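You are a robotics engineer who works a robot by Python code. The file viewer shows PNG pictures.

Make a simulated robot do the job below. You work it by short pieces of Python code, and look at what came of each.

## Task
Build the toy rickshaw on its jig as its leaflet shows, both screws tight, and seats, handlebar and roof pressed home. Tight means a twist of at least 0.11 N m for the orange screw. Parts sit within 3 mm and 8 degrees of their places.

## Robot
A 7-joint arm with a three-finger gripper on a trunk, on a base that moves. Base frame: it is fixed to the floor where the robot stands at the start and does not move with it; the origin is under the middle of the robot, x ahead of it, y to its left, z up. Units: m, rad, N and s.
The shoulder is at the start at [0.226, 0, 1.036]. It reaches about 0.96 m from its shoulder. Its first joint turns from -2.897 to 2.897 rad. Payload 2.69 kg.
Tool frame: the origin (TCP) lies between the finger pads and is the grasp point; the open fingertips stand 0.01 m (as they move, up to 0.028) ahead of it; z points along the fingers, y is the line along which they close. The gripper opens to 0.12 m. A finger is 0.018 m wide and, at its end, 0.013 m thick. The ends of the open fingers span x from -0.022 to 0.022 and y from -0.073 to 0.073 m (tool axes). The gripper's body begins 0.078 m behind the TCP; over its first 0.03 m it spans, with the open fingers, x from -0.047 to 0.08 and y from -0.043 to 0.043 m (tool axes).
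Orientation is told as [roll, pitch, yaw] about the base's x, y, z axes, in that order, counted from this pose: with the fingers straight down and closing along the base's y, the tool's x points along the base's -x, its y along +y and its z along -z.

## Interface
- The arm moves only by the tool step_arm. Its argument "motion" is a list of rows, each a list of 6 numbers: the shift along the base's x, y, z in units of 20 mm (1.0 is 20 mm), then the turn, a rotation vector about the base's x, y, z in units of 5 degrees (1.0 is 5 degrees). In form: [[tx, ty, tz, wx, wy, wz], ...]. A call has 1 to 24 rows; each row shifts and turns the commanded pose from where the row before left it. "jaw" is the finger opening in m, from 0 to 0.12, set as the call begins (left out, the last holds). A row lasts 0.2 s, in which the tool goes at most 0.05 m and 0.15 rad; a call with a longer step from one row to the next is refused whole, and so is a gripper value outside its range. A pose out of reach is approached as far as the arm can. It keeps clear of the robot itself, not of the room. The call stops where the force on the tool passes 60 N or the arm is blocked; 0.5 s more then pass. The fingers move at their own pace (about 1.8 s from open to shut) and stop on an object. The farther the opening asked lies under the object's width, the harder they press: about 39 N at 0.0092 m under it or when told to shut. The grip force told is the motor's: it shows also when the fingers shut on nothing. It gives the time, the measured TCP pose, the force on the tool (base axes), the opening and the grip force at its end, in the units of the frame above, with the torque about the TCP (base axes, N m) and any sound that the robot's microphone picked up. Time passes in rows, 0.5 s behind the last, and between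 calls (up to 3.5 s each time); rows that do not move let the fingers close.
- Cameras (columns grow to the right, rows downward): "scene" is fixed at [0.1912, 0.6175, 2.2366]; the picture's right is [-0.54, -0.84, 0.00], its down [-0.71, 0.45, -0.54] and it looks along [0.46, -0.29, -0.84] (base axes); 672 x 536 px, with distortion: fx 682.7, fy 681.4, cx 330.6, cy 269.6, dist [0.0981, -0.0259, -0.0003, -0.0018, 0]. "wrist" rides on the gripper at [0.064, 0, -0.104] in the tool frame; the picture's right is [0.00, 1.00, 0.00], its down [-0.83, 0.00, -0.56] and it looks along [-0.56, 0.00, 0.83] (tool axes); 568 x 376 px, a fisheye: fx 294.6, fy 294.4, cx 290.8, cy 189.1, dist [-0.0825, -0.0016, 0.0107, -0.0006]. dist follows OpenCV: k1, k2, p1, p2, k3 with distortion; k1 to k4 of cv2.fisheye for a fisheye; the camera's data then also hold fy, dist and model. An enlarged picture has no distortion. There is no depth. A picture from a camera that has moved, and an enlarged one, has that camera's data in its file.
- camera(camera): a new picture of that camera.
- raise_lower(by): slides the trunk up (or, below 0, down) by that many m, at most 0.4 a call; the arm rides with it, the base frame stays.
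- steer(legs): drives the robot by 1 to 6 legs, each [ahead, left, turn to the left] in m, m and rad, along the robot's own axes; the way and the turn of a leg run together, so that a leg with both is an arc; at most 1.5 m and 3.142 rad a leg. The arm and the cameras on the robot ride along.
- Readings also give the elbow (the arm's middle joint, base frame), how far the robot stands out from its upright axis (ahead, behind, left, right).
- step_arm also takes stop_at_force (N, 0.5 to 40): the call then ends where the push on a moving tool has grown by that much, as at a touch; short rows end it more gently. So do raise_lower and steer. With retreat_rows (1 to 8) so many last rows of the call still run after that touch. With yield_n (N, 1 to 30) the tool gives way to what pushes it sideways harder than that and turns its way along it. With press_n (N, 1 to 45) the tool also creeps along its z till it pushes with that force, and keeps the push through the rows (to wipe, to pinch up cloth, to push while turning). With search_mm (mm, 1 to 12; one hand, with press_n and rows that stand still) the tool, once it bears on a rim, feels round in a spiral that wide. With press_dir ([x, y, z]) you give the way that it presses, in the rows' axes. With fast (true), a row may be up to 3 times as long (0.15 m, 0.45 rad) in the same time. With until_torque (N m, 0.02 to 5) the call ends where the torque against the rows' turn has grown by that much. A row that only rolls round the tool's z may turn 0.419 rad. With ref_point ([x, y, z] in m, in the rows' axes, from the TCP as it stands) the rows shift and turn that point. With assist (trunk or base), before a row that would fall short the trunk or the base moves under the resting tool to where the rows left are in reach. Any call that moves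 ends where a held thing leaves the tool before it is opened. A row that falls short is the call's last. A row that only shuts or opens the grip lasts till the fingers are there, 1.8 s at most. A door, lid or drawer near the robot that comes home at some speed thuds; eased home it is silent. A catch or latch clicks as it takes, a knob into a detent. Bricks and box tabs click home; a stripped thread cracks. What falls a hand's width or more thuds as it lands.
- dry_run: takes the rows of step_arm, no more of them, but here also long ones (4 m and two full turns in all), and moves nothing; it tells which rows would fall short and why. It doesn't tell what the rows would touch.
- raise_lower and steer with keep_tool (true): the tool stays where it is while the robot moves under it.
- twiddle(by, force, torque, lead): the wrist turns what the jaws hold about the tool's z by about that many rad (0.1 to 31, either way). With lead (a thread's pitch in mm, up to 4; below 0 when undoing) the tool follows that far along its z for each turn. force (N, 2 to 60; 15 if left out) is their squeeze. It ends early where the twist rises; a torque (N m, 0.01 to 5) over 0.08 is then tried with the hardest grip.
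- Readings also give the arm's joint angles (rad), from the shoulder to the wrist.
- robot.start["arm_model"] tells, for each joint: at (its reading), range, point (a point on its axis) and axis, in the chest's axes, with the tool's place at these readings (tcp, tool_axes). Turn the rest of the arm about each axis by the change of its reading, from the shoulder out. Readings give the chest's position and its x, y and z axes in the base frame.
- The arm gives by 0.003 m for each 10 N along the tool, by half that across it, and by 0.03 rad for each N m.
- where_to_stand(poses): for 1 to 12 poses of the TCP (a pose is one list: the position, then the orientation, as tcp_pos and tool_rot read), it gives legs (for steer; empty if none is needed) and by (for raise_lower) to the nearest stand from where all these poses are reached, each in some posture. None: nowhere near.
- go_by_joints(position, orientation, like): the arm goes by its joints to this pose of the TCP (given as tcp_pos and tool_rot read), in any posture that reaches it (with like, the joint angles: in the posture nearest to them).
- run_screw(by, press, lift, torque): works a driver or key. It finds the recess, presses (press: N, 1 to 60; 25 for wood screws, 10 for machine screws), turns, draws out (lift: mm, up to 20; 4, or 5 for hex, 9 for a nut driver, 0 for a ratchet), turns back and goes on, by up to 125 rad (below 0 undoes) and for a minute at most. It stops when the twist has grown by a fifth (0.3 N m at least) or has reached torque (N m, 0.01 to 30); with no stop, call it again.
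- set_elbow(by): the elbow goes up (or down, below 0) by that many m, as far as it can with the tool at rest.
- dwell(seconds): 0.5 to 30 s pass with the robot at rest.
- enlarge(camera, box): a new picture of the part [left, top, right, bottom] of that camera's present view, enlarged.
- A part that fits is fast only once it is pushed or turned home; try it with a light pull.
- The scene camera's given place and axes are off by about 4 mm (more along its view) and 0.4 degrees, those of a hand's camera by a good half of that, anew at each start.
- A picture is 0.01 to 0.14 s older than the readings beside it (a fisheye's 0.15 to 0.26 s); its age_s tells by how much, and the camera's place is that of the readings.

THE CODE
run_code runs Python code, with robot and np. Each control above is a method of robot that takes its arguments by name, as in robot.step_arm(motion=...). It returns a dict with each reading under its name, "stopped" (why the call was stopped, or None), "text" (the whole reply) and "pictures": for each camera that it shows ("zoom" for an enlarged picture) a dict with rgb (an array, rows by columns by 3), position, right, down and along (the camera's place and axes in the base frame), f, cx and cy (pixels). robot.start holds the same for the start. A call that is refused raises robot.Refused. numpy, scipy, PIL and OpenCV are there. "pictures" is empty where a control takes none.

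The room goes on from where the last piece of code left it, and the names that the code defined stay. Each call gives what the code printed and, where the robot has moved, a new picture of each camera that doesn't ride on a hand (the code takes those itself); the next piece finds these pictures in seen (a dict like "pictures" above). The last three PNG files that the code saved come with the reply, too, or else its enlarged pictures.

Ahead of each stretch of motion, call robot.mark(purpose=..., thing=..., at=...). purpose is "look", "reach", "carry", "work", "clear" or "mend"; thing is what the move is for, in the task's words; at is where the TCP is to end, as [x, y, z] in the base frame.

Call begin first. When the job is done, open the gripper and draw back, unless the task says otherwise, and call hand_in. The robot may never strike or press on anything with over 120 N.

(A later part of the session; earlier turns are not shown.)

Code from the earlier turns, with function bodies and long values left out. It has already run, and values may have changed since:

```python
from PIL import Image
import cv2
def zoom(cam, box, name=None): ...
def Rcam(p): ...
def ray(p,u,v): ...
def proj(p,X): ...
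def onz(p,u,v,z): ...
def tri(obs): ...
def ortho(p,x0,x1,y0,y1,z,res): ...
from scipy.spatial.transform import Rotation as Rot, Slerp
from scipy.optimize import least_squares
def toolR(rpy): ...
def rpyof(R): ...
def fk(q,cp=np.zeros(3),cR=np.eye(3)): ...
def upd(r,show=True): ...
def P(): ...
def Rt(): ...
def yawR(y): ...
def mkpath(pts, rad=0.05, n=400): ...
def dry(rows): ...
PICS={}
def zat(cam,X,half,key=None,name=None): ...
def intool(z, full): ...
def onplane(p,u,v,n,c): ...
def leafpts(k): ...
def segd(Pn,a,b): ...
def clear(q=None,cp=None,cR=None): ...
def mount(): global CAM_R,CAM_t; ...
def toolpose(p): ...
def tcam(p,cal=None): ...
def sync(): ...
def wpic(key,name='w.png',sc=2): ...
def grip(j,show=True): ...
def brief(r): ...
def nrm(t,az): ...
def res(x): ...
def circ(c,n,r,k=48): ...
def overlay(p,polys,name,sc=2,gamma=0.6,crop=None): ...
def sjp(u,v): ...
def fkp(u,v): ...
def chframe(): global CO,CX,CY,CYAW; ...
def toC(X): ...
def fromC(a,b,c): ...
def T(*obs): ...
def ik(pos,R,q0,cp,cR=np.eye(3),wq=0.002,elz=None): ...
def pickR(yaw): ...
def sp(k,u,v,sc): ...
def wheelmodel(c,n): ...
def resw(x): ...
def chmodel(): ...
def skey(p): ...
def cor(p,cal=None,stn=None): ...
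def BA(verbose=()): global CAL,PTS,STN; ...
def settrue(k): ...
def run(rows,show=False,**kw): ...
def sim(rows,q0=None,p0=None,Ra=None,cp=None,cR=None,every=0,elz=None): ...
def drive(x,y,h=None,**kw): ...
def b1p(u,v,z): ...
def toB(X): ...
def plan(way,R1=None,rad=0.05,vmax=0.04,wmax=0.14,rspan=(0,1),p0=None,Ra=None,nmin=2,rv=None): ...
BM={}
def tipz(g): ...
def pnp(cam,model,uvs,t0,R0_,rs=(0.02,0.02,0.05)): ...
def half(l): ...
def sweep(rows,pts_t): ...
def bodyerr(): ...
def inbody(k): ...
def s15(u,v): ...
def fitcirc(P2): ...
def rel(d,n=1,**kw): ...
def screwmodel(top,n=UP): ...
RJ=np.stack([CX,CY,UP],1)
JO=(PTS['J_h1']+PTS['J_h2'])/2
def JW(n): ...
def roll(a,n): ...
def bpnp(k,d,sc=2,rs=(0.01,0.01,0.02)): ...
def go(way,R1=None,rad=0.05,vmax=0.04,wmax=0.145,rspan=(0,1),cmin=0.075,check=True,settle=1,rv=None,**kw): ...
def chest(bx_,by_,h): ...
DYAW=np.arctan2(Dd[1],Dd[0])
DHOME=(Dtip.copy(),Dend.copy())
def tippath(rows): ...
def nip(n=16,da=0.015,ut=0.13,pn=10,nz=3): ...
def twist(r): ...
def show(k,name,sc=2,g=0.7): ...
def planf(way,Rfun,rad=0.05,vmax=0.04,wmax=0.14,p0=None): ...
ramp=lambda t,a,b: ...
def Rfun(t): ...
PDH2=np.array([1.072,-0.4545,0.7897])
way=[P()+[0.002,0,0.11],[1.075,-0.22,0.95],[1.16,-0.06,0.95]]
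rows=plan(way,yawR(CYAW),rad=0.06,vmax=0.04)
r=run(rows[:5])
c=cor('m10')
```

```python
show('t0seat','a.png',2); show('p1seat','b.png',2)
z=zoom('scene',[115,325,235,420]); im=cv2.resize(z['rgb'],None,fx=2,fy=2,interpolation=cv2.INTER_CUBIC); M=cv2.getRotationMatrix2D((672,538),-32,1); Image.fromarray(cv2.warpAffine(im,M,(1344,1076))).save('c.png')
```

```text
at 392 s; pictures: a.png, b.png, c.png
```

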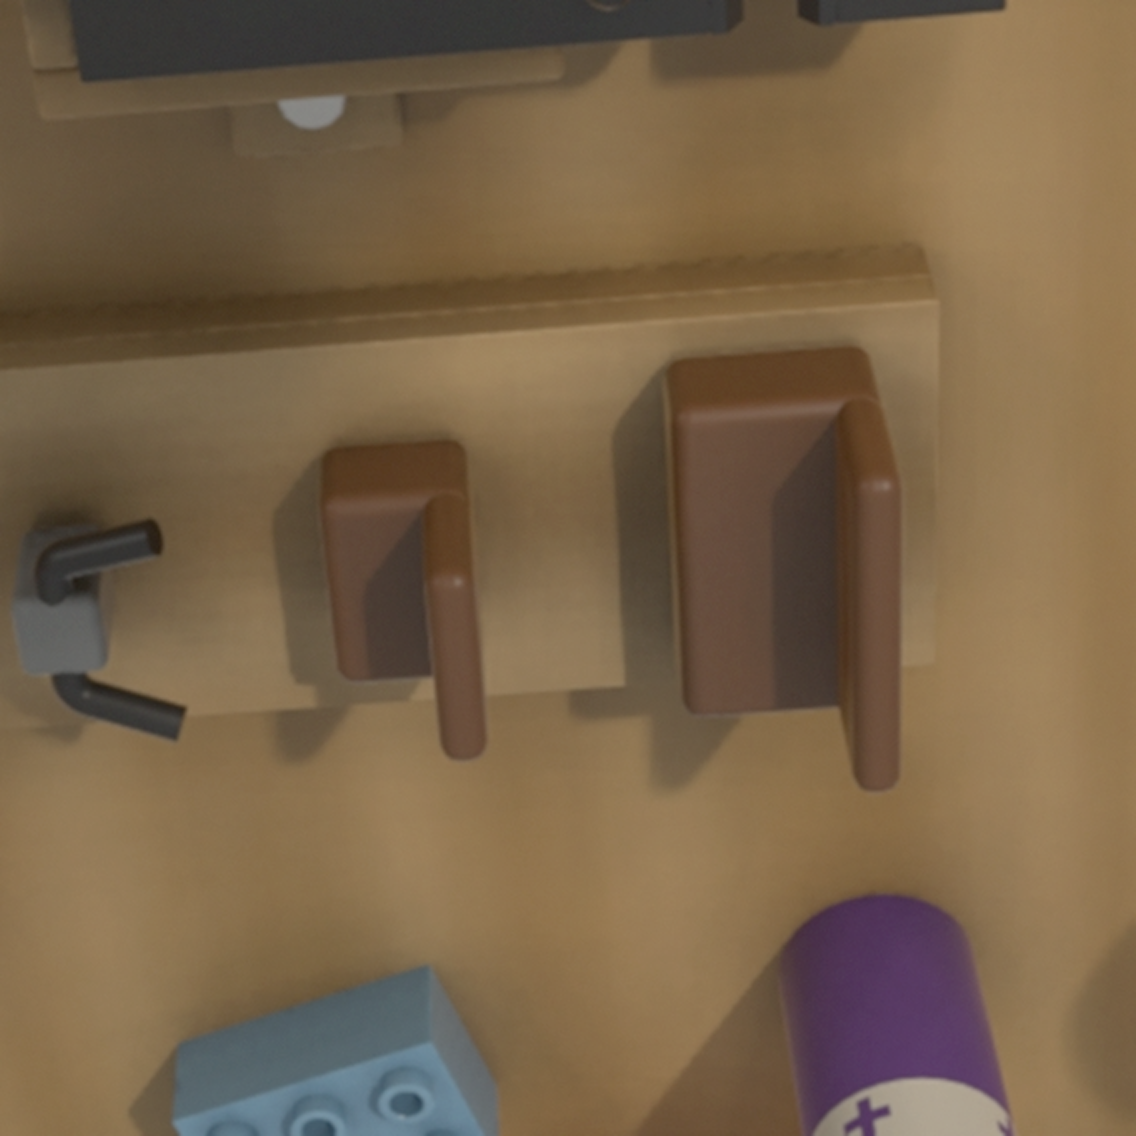

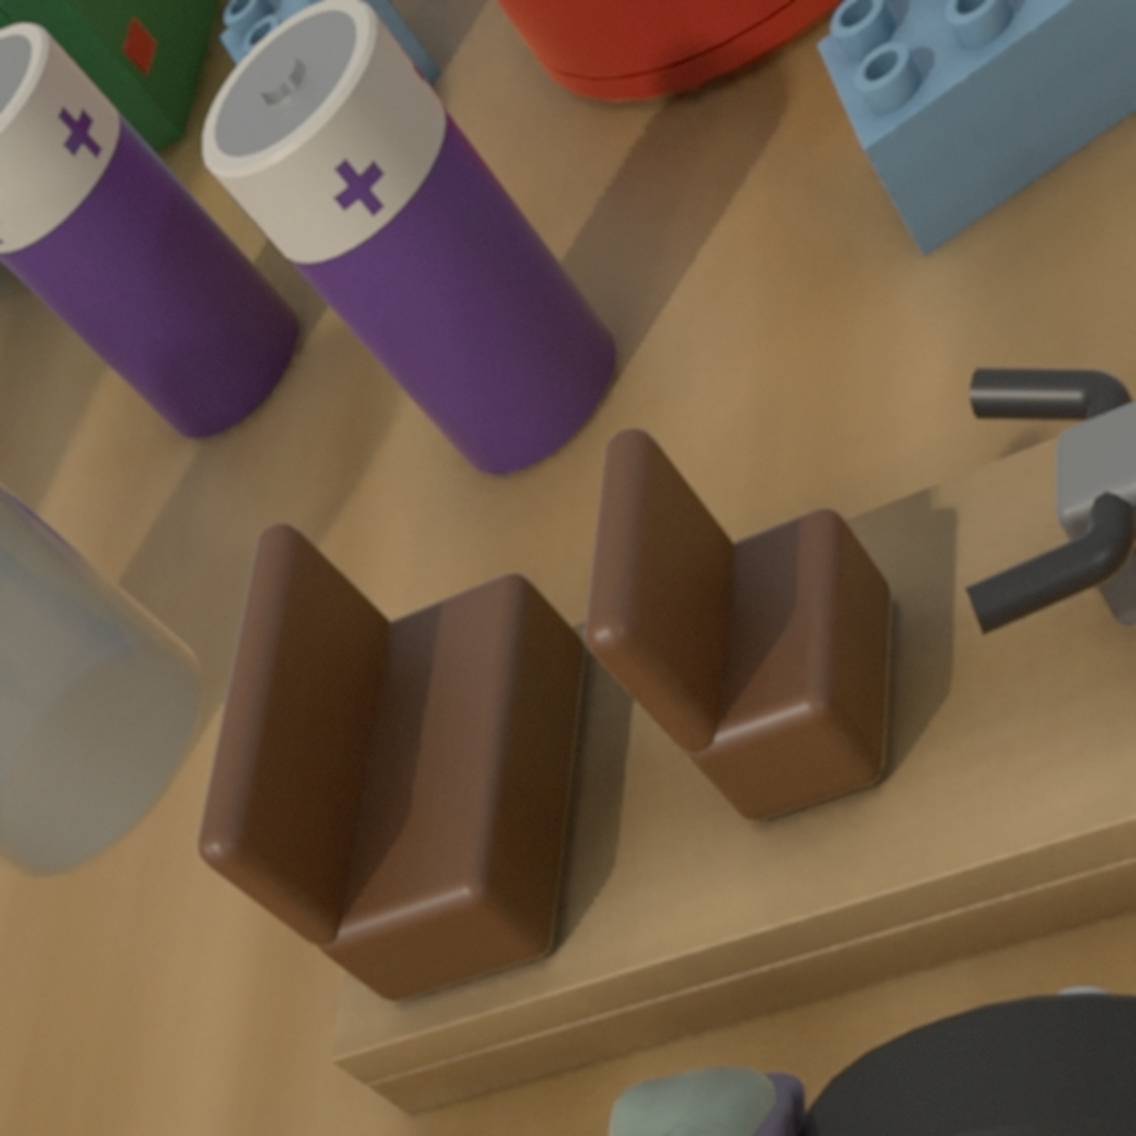

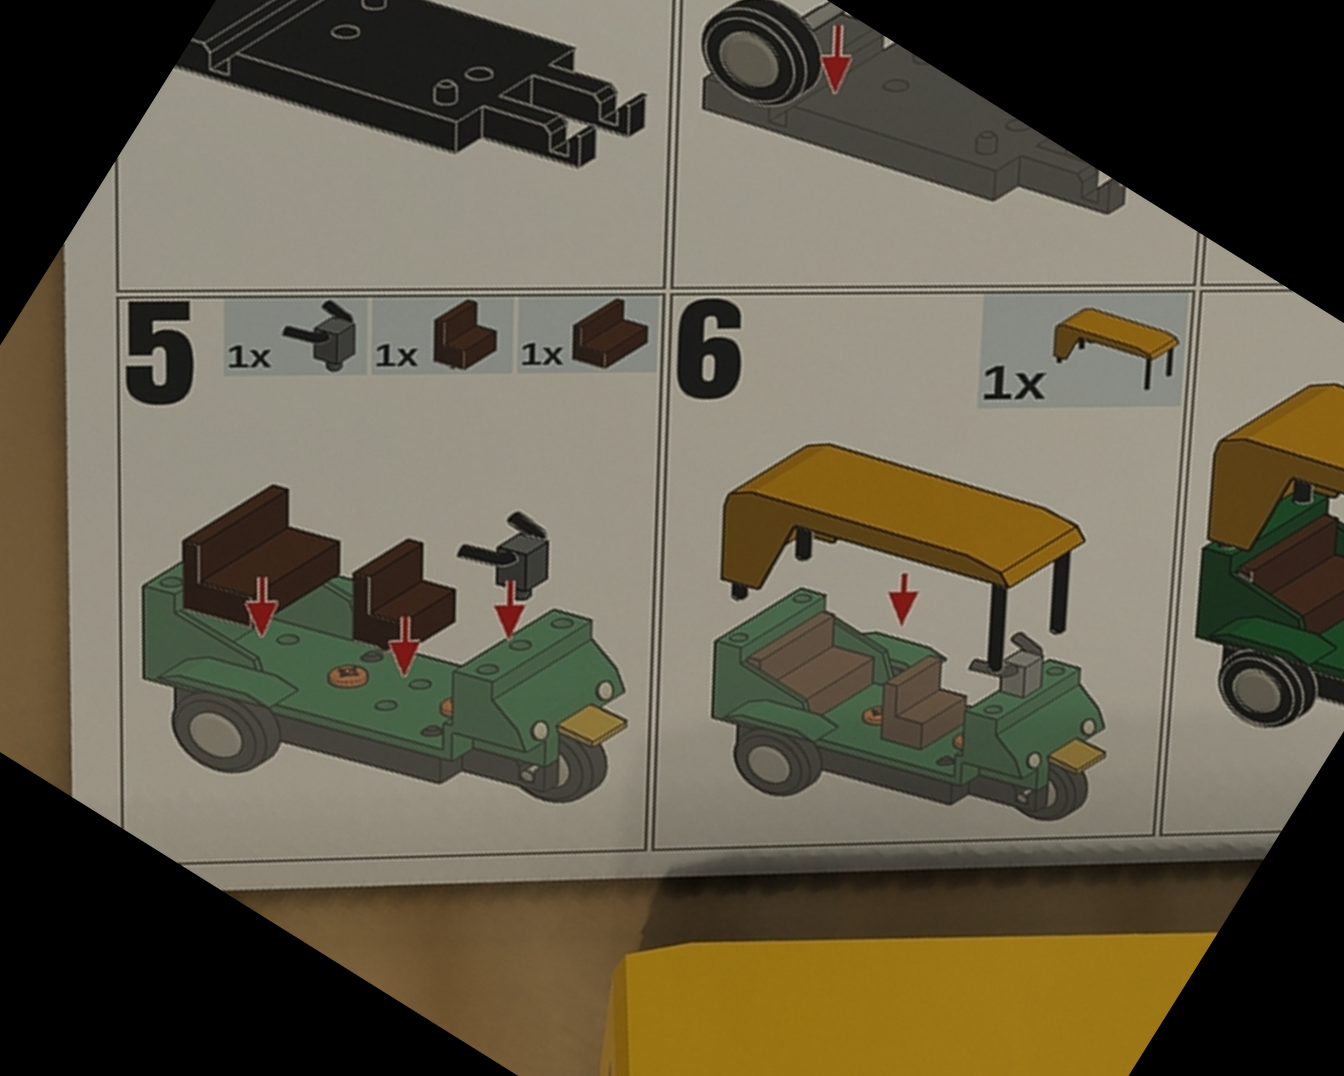

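```python
from scipy.spatial import ConvexHull
_s=np.array([[np.cos(a)*np.cos(b),np.sin(a)*np.cos(b),np.sin(b)] for b in np.linspace(0,np.pi/2,7) for a in np.linspace(0,np.pi/2,7)])
def rbox(lo,hi,r):
    lo=np.array(lo,float);hi=np.array(hi,float);c=(lo+hi)/2;h=(hi-lo)/2-r
    return np.vstack([c+np.array(s)*(h+r*_s) for s in [(a,b,c_) for a in(-1,1) for b in(-1,1) for c_ in(-1,1)]])
def sild(cam,W,uv):
    H=ConvexHull(proj(cam,W)); return (uv@H.equations[:,:2].T+H.equations[:,2]).max(1)
def hullpoly(cam,W):
    H=ConvexHull(proj(cam,W)); return W[np.r_[H.vertices,H.vertices[0]]]
OB={('t0seat','Bb'):[(667,400),(672,500),(682,690),(700,357),(850,348),(870,370),(710,713),(830,707)],
('t0seat','Bk'):[(890,440),(901,520),(900,750),(877,790),(848,745)],
('t0seat','Db'):[(322,480),(336,660),(345,447),(445,441),(467,470),(360,680),(425,677)],
('t0seat','Dk'):[(473,570),(486,730),(463,758),(437,710)],
('p1seat','Bk'):[(200,850),(228,700),(258,550),(282,524),(340,570),(270,905)],
('p1seat','Bb'):[(400,618),(505,577),(550,602),(583,650),(555,940),(480,974),(400,999),(355,973)],
('p1seat','Dk'):[(587,635),(606,455),(631,429),(690,487),(650,707)],
('p1seat','Db'):[(745,538),(820,510),(865,553),(891,610),(884,770),(820,803),(760,819),(725,786)],
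('n0tray','Bk'):[(206,600),(203,660),(228,575),(260,594)],
('n0tray','Bb'):[(202,705),(310,835),(410,940),(432,950),(500,907),(573,830),(470,693),(345,570),(300,594)],
('n0tray','Dk'):[(560,450),(555,505),(580,423),(612,440)],
('n0tray','Db'):[(550,550),(610,628),(685,698),(740,668),(787,600),(725,508),(652,446)],
('m6seat','Bk'):[(411,242),(450,230),(700,232),(760,252)],
('m6seat','Bb'):[(535,340),(572,445),(650,487),(850,489),(888,465),(865,385),(825,290)],
('m6seat','Dk'):[(642,660),(680,648),(800,650),(690,687)],
('m6seat','Db'):[(727,705),(742,745),(800,767),(890,767),(917,745),(900,685),(875,655)],
('s0seat','Dk'):[(420,222),(700,225),(750,265),(720,322),(500,324)],
('s0seat','Db'):[(322,320),(318,450),(400,509),(620,510),(670,460),(684,350)],
('s0seat','H'):[(384,880),(420,840),(490,841),(533,885),(524,975),(460,994),(393,970)],
('n0tray','H'):[(864,400),(880,450),(928,316),(960,342),(980,375)],
('t0seat','H'):[(15,600),(22,650),(65,673),(106,640),(60,526),(22,560)],
('m6seat','H'):[(838,930),(848,965),(875,974),(935,940),(880,911)]}
VK=['t0seat','p1seat','n0tray','m6seat','s0seat']; CM={k:cor(k) for k in VK}
RC=np.column_stack([CX,CY,[0,0,1.]])
def parts(x):
    z0,r,yaw=x[:3]; o={}; Rz=Rot.from_rotvec([0,0,yaw/100]).as_matrix()
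    for n,(cx,cy,d,w,h1,h2,t) in (('B',x[3:10]),('D',x[10:17])):
        o[n+'b']=rbox([-d/2,-w/2,0],[d/2,w/2,h1],r)@Rz.T+[cx,cy,z0]; o[n+'k']=rbox([-d/2,-w/2,h1-1],[-d/2+t,w/2,h2],r)@Rz.T+[cx,cy,z0]
    cx,cy,d,h=x[17:21]; o['H']=rbox([-d/2,-d/2,0],[d/2,d/2,h],2)@Rz.T+[cx,cy,z0]; return o
def res(x):
    o=parts(x); out=[]
    for (k,n),uv in OB.items():
        i=VK.index(k); W=CO+((o[n]+x[21+3*i:24+3*i])/1000)@RC.T; out.append(sild(CM[k],W,(np.array(uv)+.5)/2-.5))
    out.append(x[21:]/1.5); return np.concatenate(out)
x0=np.r_[-17,2.5,0, -40,119.6,30,52,16,38,7, 10,119.6,22,32,16,38,7, 54,119.6,13,20,np.zeros(15)]
s=least_squares(res,x0,diff_step=None,x_scale=1.0); XS=s.x
print('z0,r,yaw',XS[:3]);print('bench',XS[3:10]);print('driver',XS[10:17]);print('H',XS[17:21]);print(XS[21:].reshape(-1,3),np.sqrt(np.mean(s.fun**2)))
for nm,obs in {'barL':[('s0seat',646,775),('n0tray',775,337),('m6seat',912,880),('t0seat',182,723)],'barR':[('s0seat',318,772),('n0tray',918,484),('m6seat',772,881),('t0seat',153,537)],'bendL':[('s0seat',575,922),('n0tray',868,320),('m6seat',917,945),('t0seat',75,693)],'bendR':[('s0seat',352,922),('n0tray',968,422),('m6seat',820,941),('t0seat',56,565)]}.items():
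    X,e=T(*[sp(k,u,v,2) for k,u,v in obs]); print(nm,toC(X),e)
```

```text
z0,r,yaw [-19.5392   2.9725   0.1331]
bench [-50.4599 120.6586  29.6707  55.5484  16.949   37.0838   6.8227]
driver [  4.7401 120.5481  21.6913  33.4703  17.1825  37.338    6.7635]
H [ 54.5866 120.8344  12.8629  22.2769]
[[-0.2614 -0.0176 -1.0649]
 [-0.7115  0.3276 -1.3919]
 [-0.0239 -0.7056 -0.5669]
 [ 1.5479  1.7657  0.9994]
 [-0.5509 -1.3699  2.0242]] 0.7683064357393056
barL [ 39.2535 137.415    0.7805] [0.8 0.2 1.3 0.7]
barR [ 39.3053 103.451    0.7843] [1.1 0.3 1.7 0.7]
bendL [ 54.3738 132.3747  -1.7138] [0.8 0.6 1.5 0.5]
bendR [ 53.8904 108.3508  -1.1439] [0.8 0.5 1.1 0.7]
at 392 s; pictures: none, as the robot has not moved
```

```python
YS=CYAW-np.pi/2; RS=yawR(YS)
Pb=fromC(-61.9,120.6,0); Pb[2]=0.832; print(Pb)
robot.mark(purpose='reach',thing='rear seat',at=Pb.tolist())
way=[[1.073,-0.25,0.95],[1.135,-0.05,0.95]]
rows=plan(way,RS,rad=0.08,vmax=0.04,wmax=0.145,rspan=(0.1,1)); sim(rows,every=4)
m=sweep(rows,[[0.1,0.02,-0.09],[0.1,-0.02,-0.09],[0.08,0.043,-0.078],[0.08,-0.043,-0.078],[-0.047,0.043,-0.078],[-0.047,-0.043,-0.078],[0,0.05,-0.03],[0,-0.05,-0.03]])
assert sim.emax<0.002 and sim.cmin>0.075 and m>0.05
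r=run(rows,jaw=0.022); brief(r); sync()
r=drive(0.19,0.04,0)
wpic('n1','w.png')
```

```text
[0.9287 0.0718 0.832 ]
0 [ 1.0708 -0.4063  0.9129] [-0.13  1.88  1.55  1.73 -1.87 -1.54 -0.11] 0.0 elb [ 1.05 -0.04  1.15] {'rick': 0.335, 'ele': 0.118, 'lan': 0.149}
4 [ 1.0732 -0.2979  0.938 ] [-0.44  1.86  1.4   1.95 -1.9  -1.61  0.29] 0.0 elb [1.03 0.06 1.15] {'rick': 0.243, 'ele': 0.128, 'lan': 0.15}
8 [ 1.0995 -0.1645  0.95  ] [-0.78  1.75  1.27  2.04 -1.87 -1.75  1.06] 0.0 elb [0.98 0.17 1.11] {'rick': 0.154, 'ele': 0.166, 'lan': 0.148}
12 [ 1.1325 -0.0582  0.95  ] [-0.98  1.65  1.23  1.98 -1.79 -1.85  1.87] 0.0 elb [0.93 0.22 1.08] {'rick': 0.137, 'ele': 0.242, 'lan': 0.205}
13 [ 1.135 -0.05   0.95 ] [-0.99  1.64  1.22  1.97 -1.78 -1.87  2.02] 0.0 elb [0.93 0.23 1.07] {'rick': 0.134, 'ele': 0.249, 'lan': 0.211}
rows 14 emax 0.0 cmin 0.118
sweep: leaflets 0.072 wall 0.089
{'stopped': None, 't': 395.3, 'tcp_pos': [1.1361, -0.0469, 0.9489], 'tool_rot': [0.002, -0.005, -3.046], 'force': [-0.1, 0.0, 0.4], 'moment': [0.01, 0.03, -0.01], 'finger_gap': 0.0221, 'grip_force': 0.1, 'joint angles': [-1.033, 1.77, 1.312, 1.967, -1.864, -1.728, 2.061], 'elbow': [0.9119, 0.2317, 1.1181]} []
{'stopped': None, 't': 397.6, 'tcp_pos': [0.8436, 0.0437, 0.9484], 'tool_rot': [0.0, -0.004, -3.048], 'force': [1.0, -0.5, 0.7], 'moment': [-0.02, 0.05, -0.03], 'finger_gap': 0.0221, 'grip_force': 0.1, 'joint angles': [-1.033, 1.772, 1.311, 1.969, -1.862, -1.728, 2.058], 'elbow': [0.6224, 0.3222, 1.1175]} []
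[0.1848, 0.0424, -0.004]
at 398 s; pictures: scene, w.png
```

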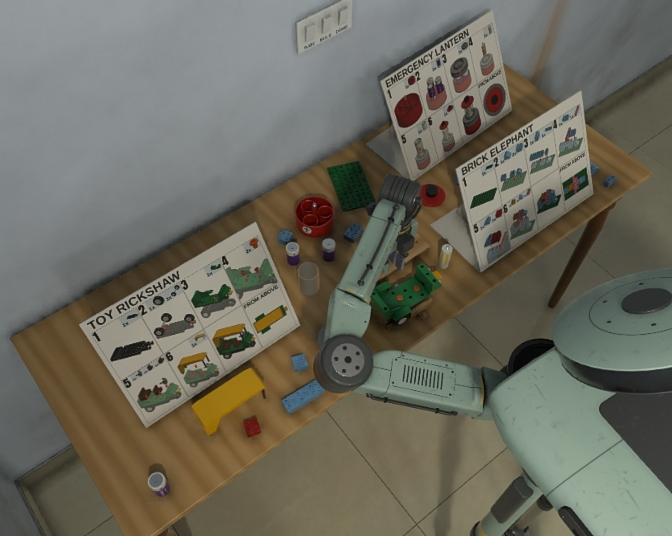

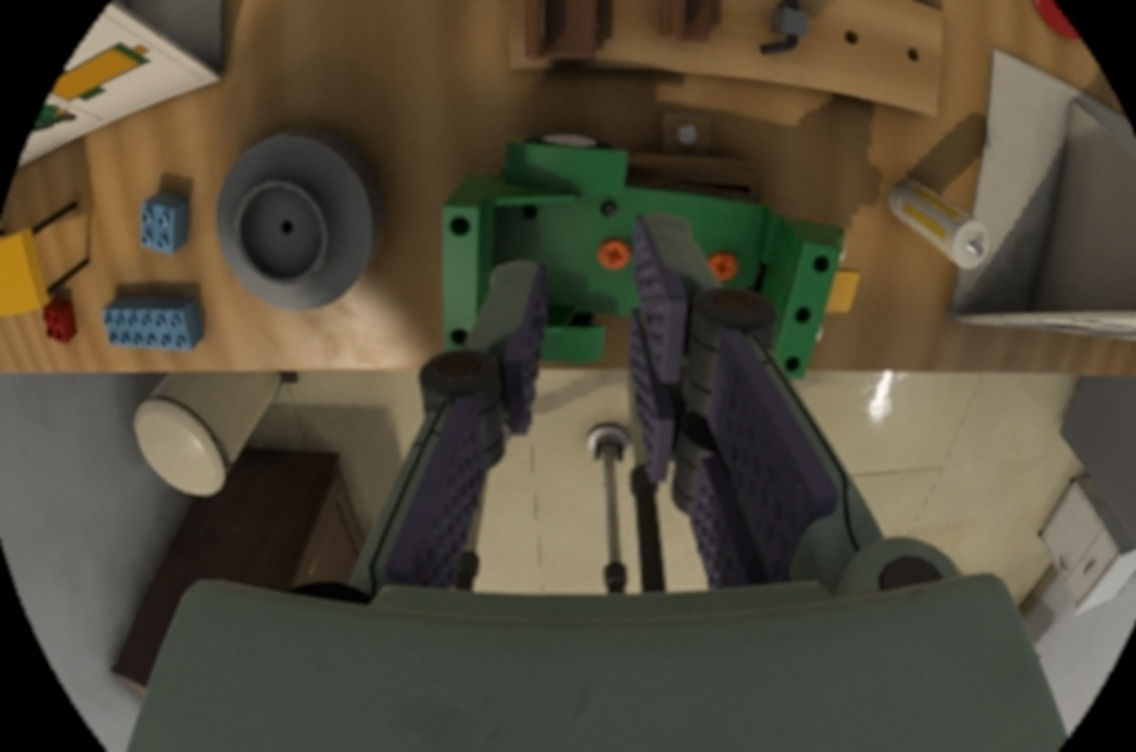

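```python
zat('wrist',JW([-62,0,15]),58,'n1bay'); show('n1bay','a.png',2)
zat('wrist',JW([10,0,15]),75,'n1fr'); show('n1fr','b.png',2)
zat('wrist',(30,130),36,'n1roof'); show('n1roof','c.png',2)
```

```text
at 398 s; pictures: a.png, b.png, c.png
```

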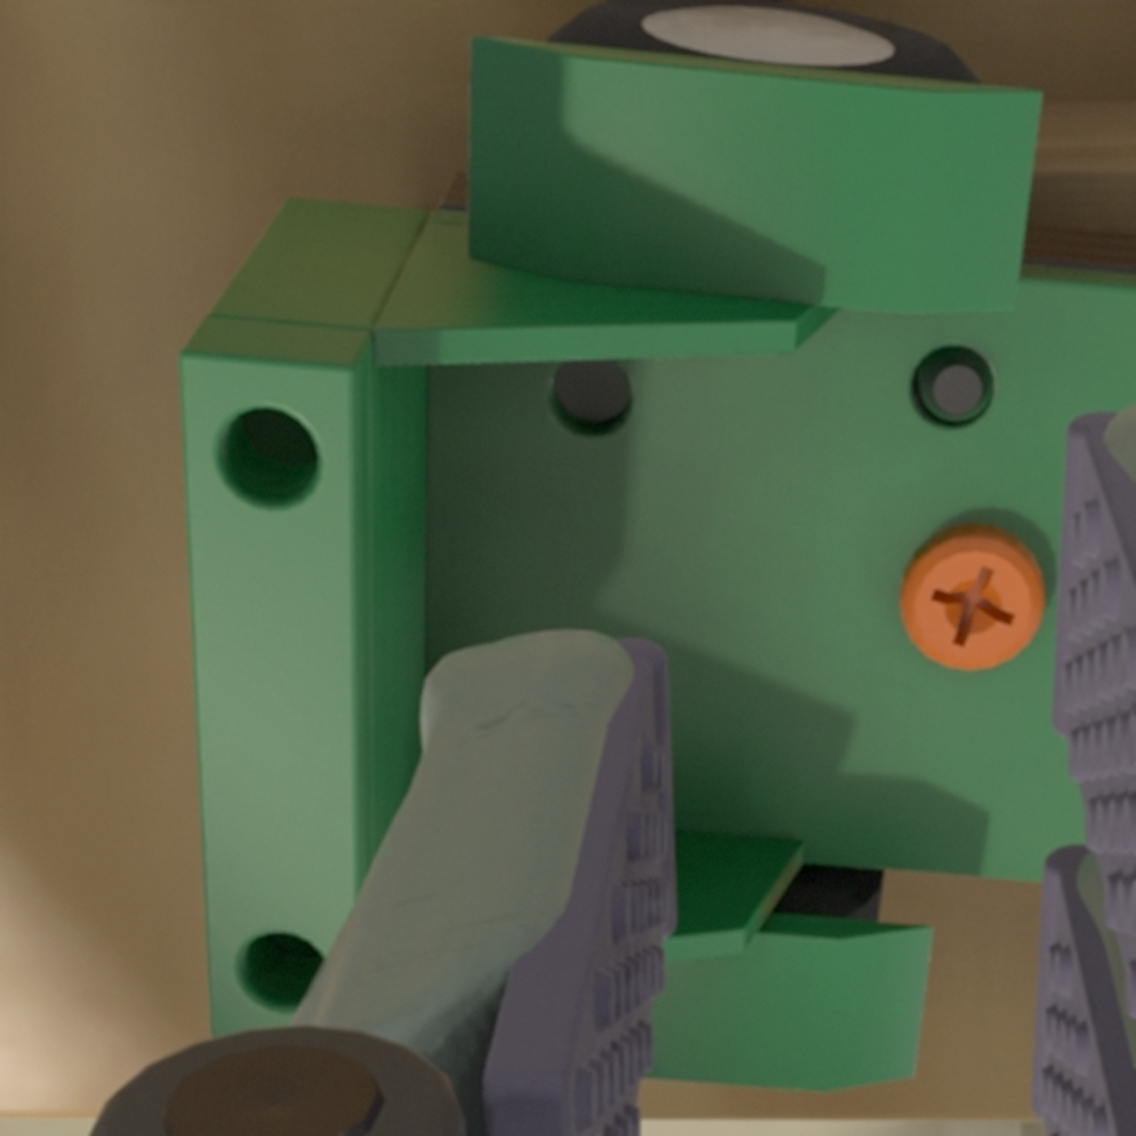

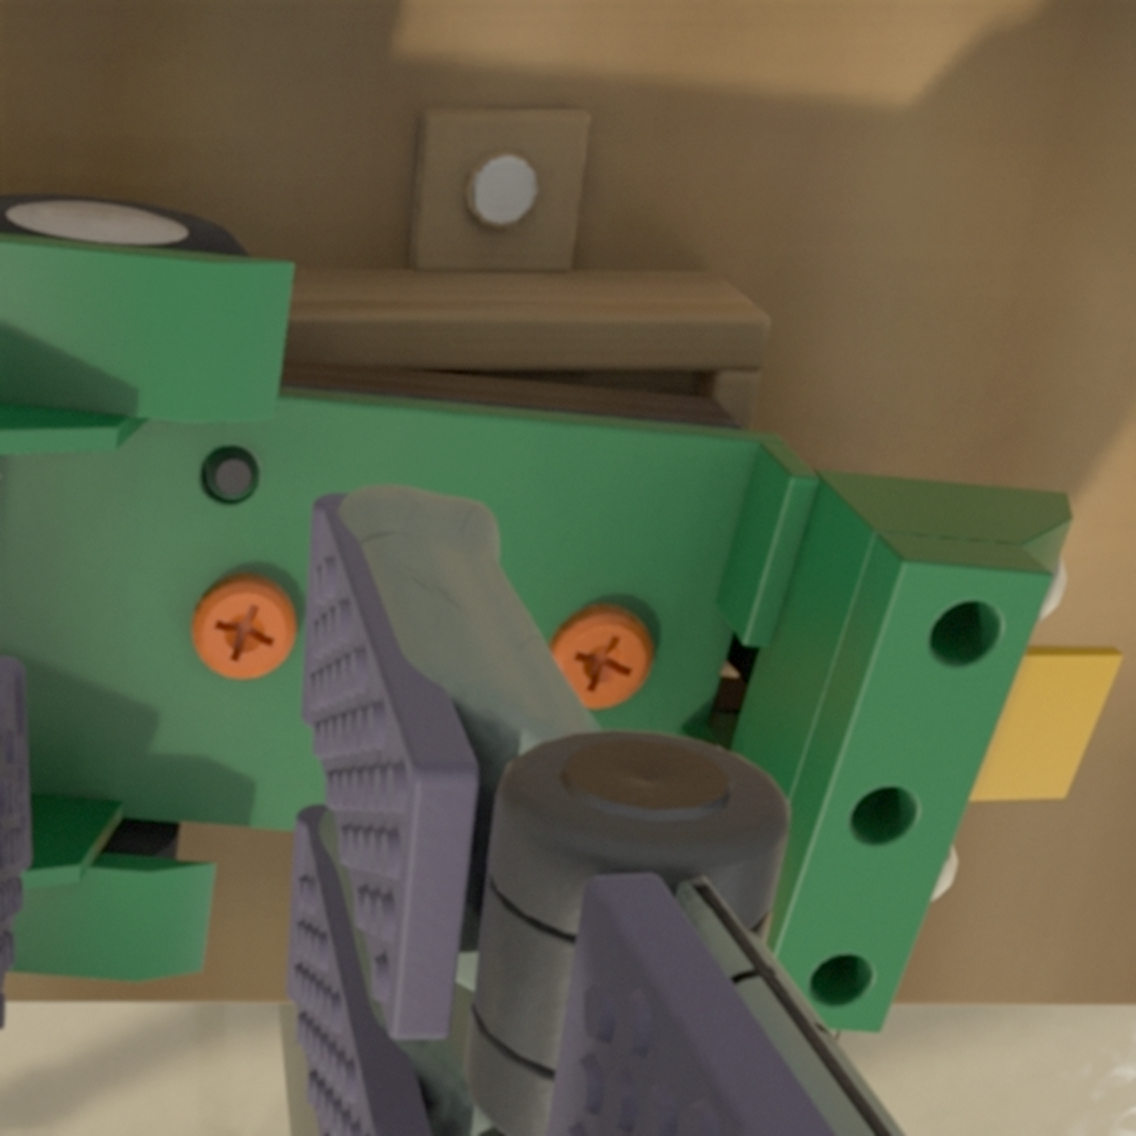

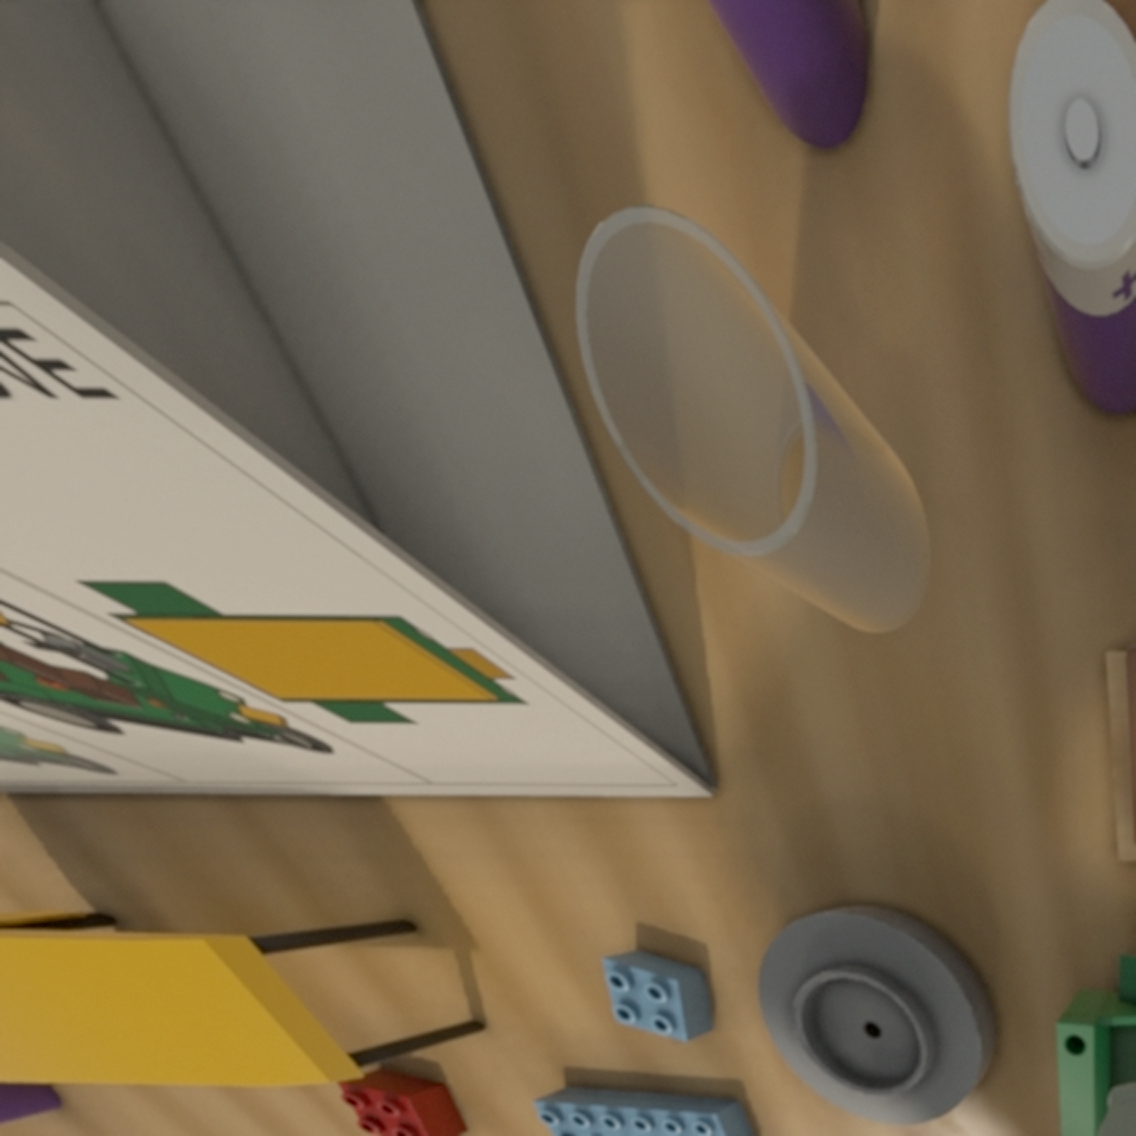

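```python
print({k:np.round(v,1).tolist() for k,v in BM.items()})
def mpnp(obs,rs=0.1,t0=None,R0_=None,frame='tool',model=None,show_=True):
    model=BM if model is None else model
    cams={k:(tcam(k) if frame=='tool' else cor(k)) for k in obs}
    if t0 is None: t0,R0_=(Rt().T@(JO-P()),Rt().T@RJ) if frame=='tool' else (JO,RJ)
    def res(x):
        R=R0_@Rot.from_rotvec(x[3:]).as_matrix(); o=[]
        for k,(sc,d) in obs.items():
            W=np.array([model[n] for n in d])/1000@R.T+t0+x[:3]; o.append((proj(cams[k],W)-((np.array(list(d.values()),float)+.5)/sc-.5)).ravel())
        o.append(x[3:]/np.array(rs)*0.5); return np.concatenate(o)
    s=least_squares(res,np.zeros(6)); t=t0+s.x[:3]; R=R0_@Rot.from_rotvec(s.x[3:]).as_matrix()
    tw,Rw=(P()+Rt()@t,Rt()@R) if frame=='tool' else (t,R)
    if show_: print('rms',np.sqrt(np.mean(s.fun[:-3]**2)).round(2),'vs map mm',RJ.T@(tw-JO)*1000,'rot',Rot.from_matrix(RJ.T@Rw).as_rotvec())
    return t,R
t,R=mpnp({'n1bay':(2,{'E_L':(269,455),'E_R':(283,970),'B_r1':(592,396),'B_p2':(952,386)}),'n1fr':(2,{'B_p2':(230,475),'D_L':(966,633),'D_M':(885,816),'D_R':(841,980)})})
mpnp({'m0s':(1,{'E_L':(231,220),'E_R':(291,297),'B_s1':(393,204),'B_s2':(421,238),'D_L':(481,80),'D_M':(508,118),'D_R':(543,153),'B_p1':(481,226),'B_p2':(332,217)})},frame='world')
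show('j0all','a.png',2); show('u7s','b.png',2); show('n0toy','c.png',2)
```

```text
{'B_h1': [25.5, -0.0, -0.0], 'B_h2': [-25.5, 0.0, 0.0], 'B_p1': [27.3, -20.9, -0.0], 'B_p2': [-29.5, 21.0, -0.0], 'B_s1': [-0.5, 11.0, -0.0], 'B_s2': [-0.5, -11.0, -0.0], 'B_r1': [-64.3, 17.0, -0.0], 'B_r2': [-64.3, -17.0, -0.0], 'D_R': [54.5, -24.2, 44.3], 'D_M': [52.7, 0.0, 44.3], 'D_L': [54.6, 24.0, 44.3], 'E_R': [-87.6, -24.0, 44.7], 'E_L': [-87.6, 24.1, 44.6]}
rms 0.36 vs map mm [-1.1595 -0.7742  9.8954] rot [ 0.0012  0.0006 -0.0869]
rms 0.39 vs map mm [-1.0824  0.5278  6.1624] rot [-0.0106  0.0031 -0.0859]
at 398 s; pictures: a.png, b.png, c.png
```

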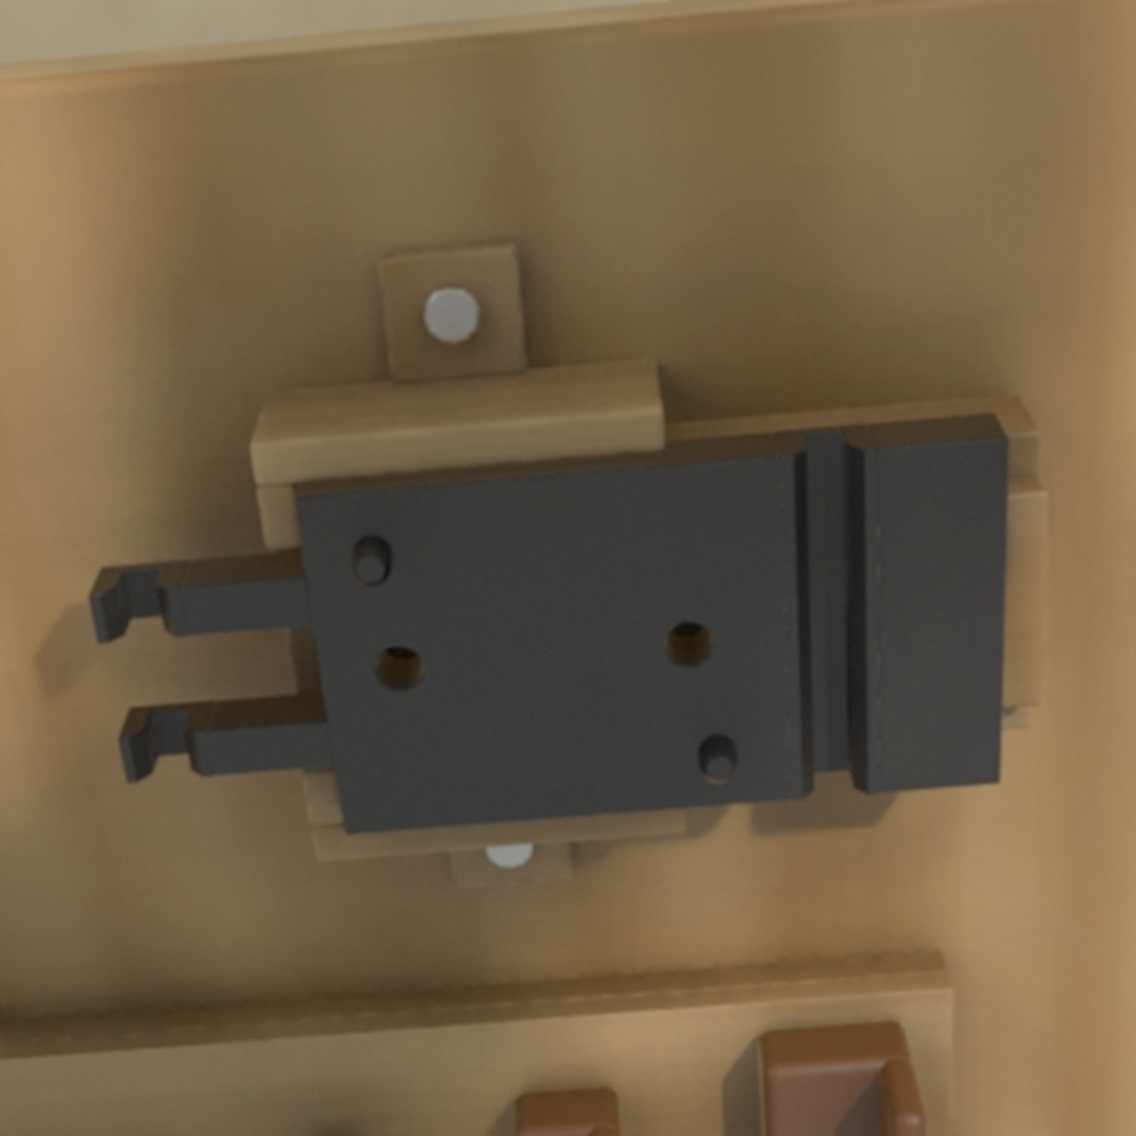

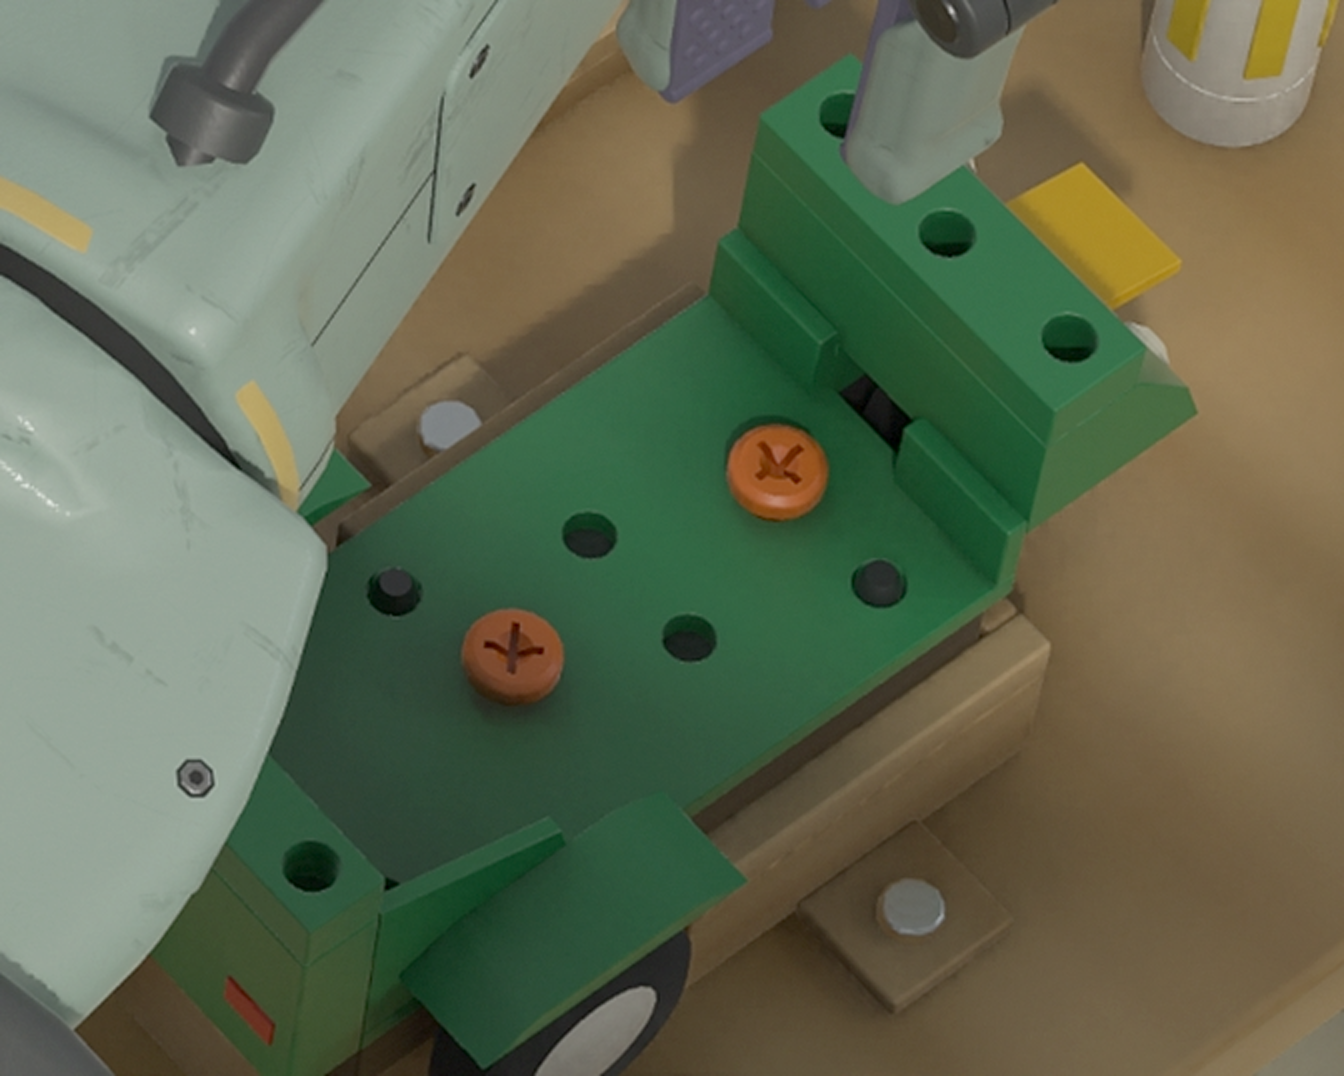

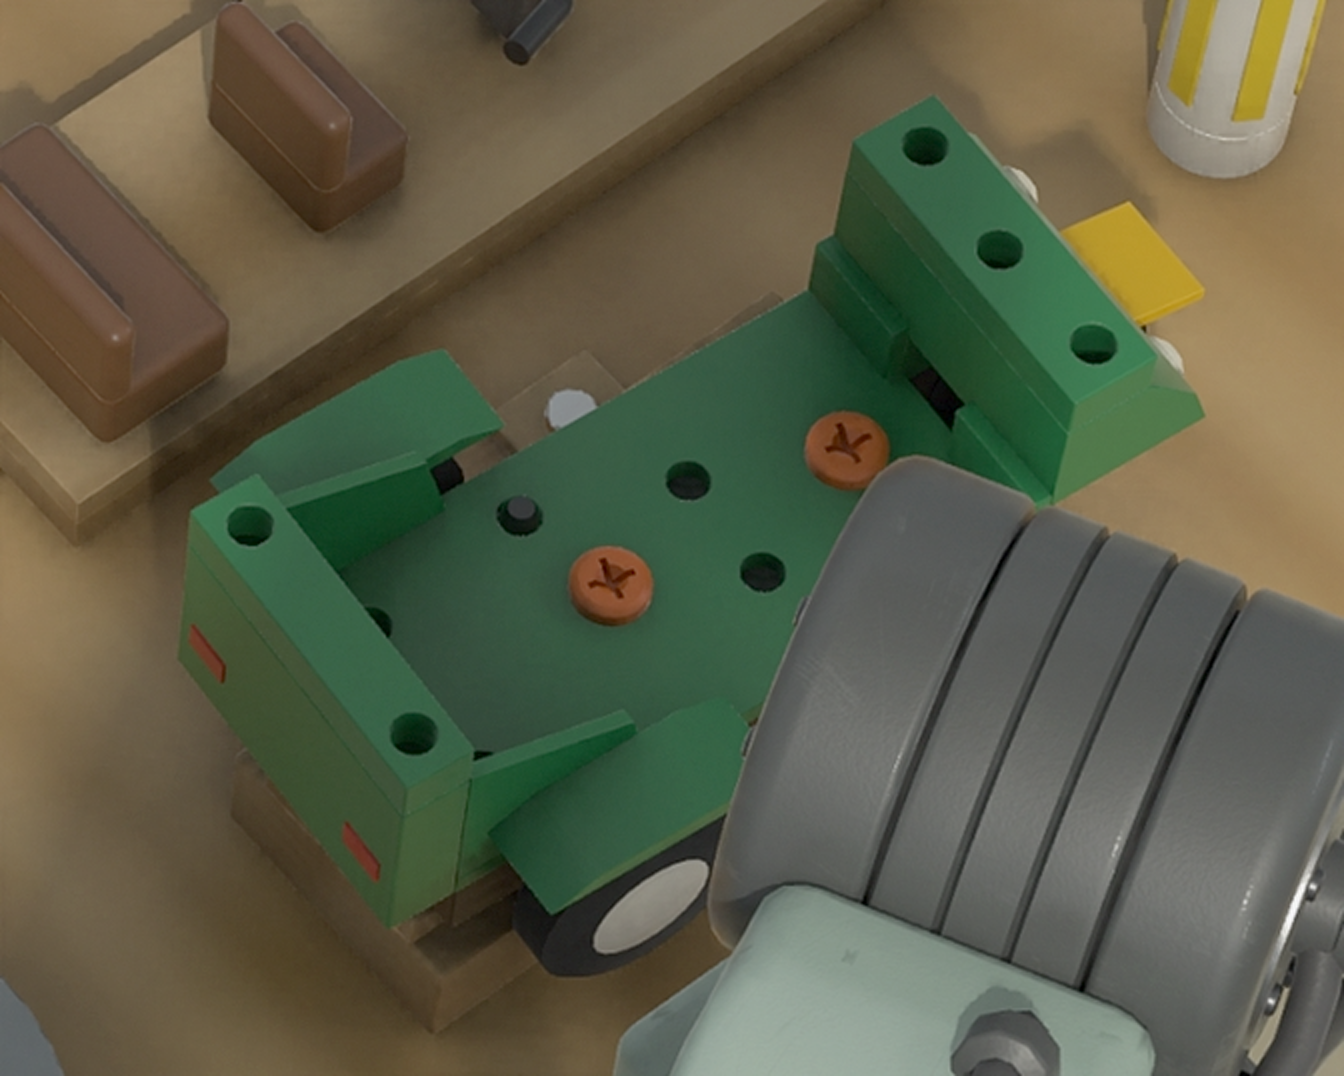

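```python
toJ=lambda X: RJ.T@(np.array(X)-JO)*1000
for n,obs in {'E_L':[('n0toy',250,525),('n1bay',269,455)],'E_R':[('n0toy',414,734),('n1bay',283,970)],'B_p2':[('n0toy',520,515),('n1bay',952,386)],'D_L':[('n0toy',925,146),('n1fr',966,633),('m6seat',210,1005)],'D_M':[('n0toy',999,249),('n1fr',885,816),('m6seat',75,985)],'D_R':[('n0toy',1093,344),('n1fr',841,980)],'B_s1':[('n0toy',688,480),('m6seat',213,673)],'B_s2':[('n0toy',762,572),('m6seat',100,662)]}.items():
    X,e=T(*[sp(k,u,v,2) for k,u,v in obs]); print(n,toJ(X),toJ(X)-BM[n],e)
print('u7s');mpnp({'u7s':(2,{'E_R':(310,865),'B_p2':(394,592),'B_s1':(589,535),'B_s2':(689,637),'B_p1':(879,583),'D_M':(947,233),'D_R':(1069,337)})},frame='world')
print('n0toy');mpnp({'n0toy':(2,{'E_L':(250,525),'E_R':(414,734),'B_p2':(520,515),'B_s1':(688,480),'B_s2':(762,572),'D_L':(925,146),'D_M':(999,249),'D_R':(1093,344)})},frame='world')
print('k1s');mpnp({'k1s':(1.5,{'E_L':(184,442),'E_R':(330,600),'D_R':(836,247)})},frame='world',rs=(0.01,0.01,0.1))
print('f0z');mpnp({'f0z':(1,{'B_p1':(147,307),'B_s2':(278,268),'B_p2':(474,314),'B_r2':(516,47),'D_M':(89,527)})},frame='world',rs=(0.02,0.02,0.1))
print('f5z');mpnp({'f5z':(1,{'B_p2':(209,83),'B_s1':(285,240),'B_s2':(214,326),'B_p1':(282,453),'D_L':(552,447)})},frame='world',rs=(0.02,0.02,0.1))
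Image.fromarray(np.vstack([np.hstack([PICS[k]['rgb'] for k in ['k1','k2t','k3']]),np.hstack([PICS[k]['rgb'] for k in ['k4','k5','f0z']])])).save('a.png')
show('m0','b.png',2); show('e5f','c.png',2)
```

```text
E_L [-86.7695  30.7155  53.6776] [0.8305 6.6155 9.0776] [0.4 0.4]
E_R [-90.9454 -17.2013  53.84  ] [-3.3454  6.7987  9.14  ] [0.4 0.4]
B_p2 [-29.2264  22.7716   9.0345] [0.2736 1.7716 9.0345] [0.5 0.5]
D_L [55.9756 18.7956 51.7838] [ 1.3756 -5.2044  7.4838] [1.1 1.3 0.9]
D_M [51.8389 -4.9933 52.2442] [-0.8611 -4.9933  7.9442] [1.2 1.4 1. ]
D_R [ 50.3265 -29.2511  54.3705] [-4.1735 -5.0511 10.0705] [0.7 0.7]
B_s1 [-0.1972 11.5244  6.3318] [0.3028 0.5244 6.3318] [0.3 0.3]
B_s2 [ -2.1359 -10.5133   6.4013] [-1.6359  0.4867  6.4013] [0.5 0.5]
u7s
rms 0.27 vs map mm [-0.436  -0.3758  1.078 ] rot [-0.0082  0.0032  0.0018]
n0toy
rms 0.27 vs map mm [-1.5832  0.198   7.5418] rot [-0.0014  0.0031 -0.0834]
k1s
rms 0.16 vs map mm [ 2.7387  2.3754 -4.2313] rot [ 0.0047 -0.0072  0.0001]
f0z
rms 0.34 vs map mm [-0.8789 -1.4737  1.5051] rot [-0.0014 -0.0076 -0.0216]
f5z
rms 0.48 vs map mm [-2.622   0.5391  5.8848] rot [-0.0043  0.0472 -0.0242]
at 398 s; pictures: a.png, b.png, c.png
```

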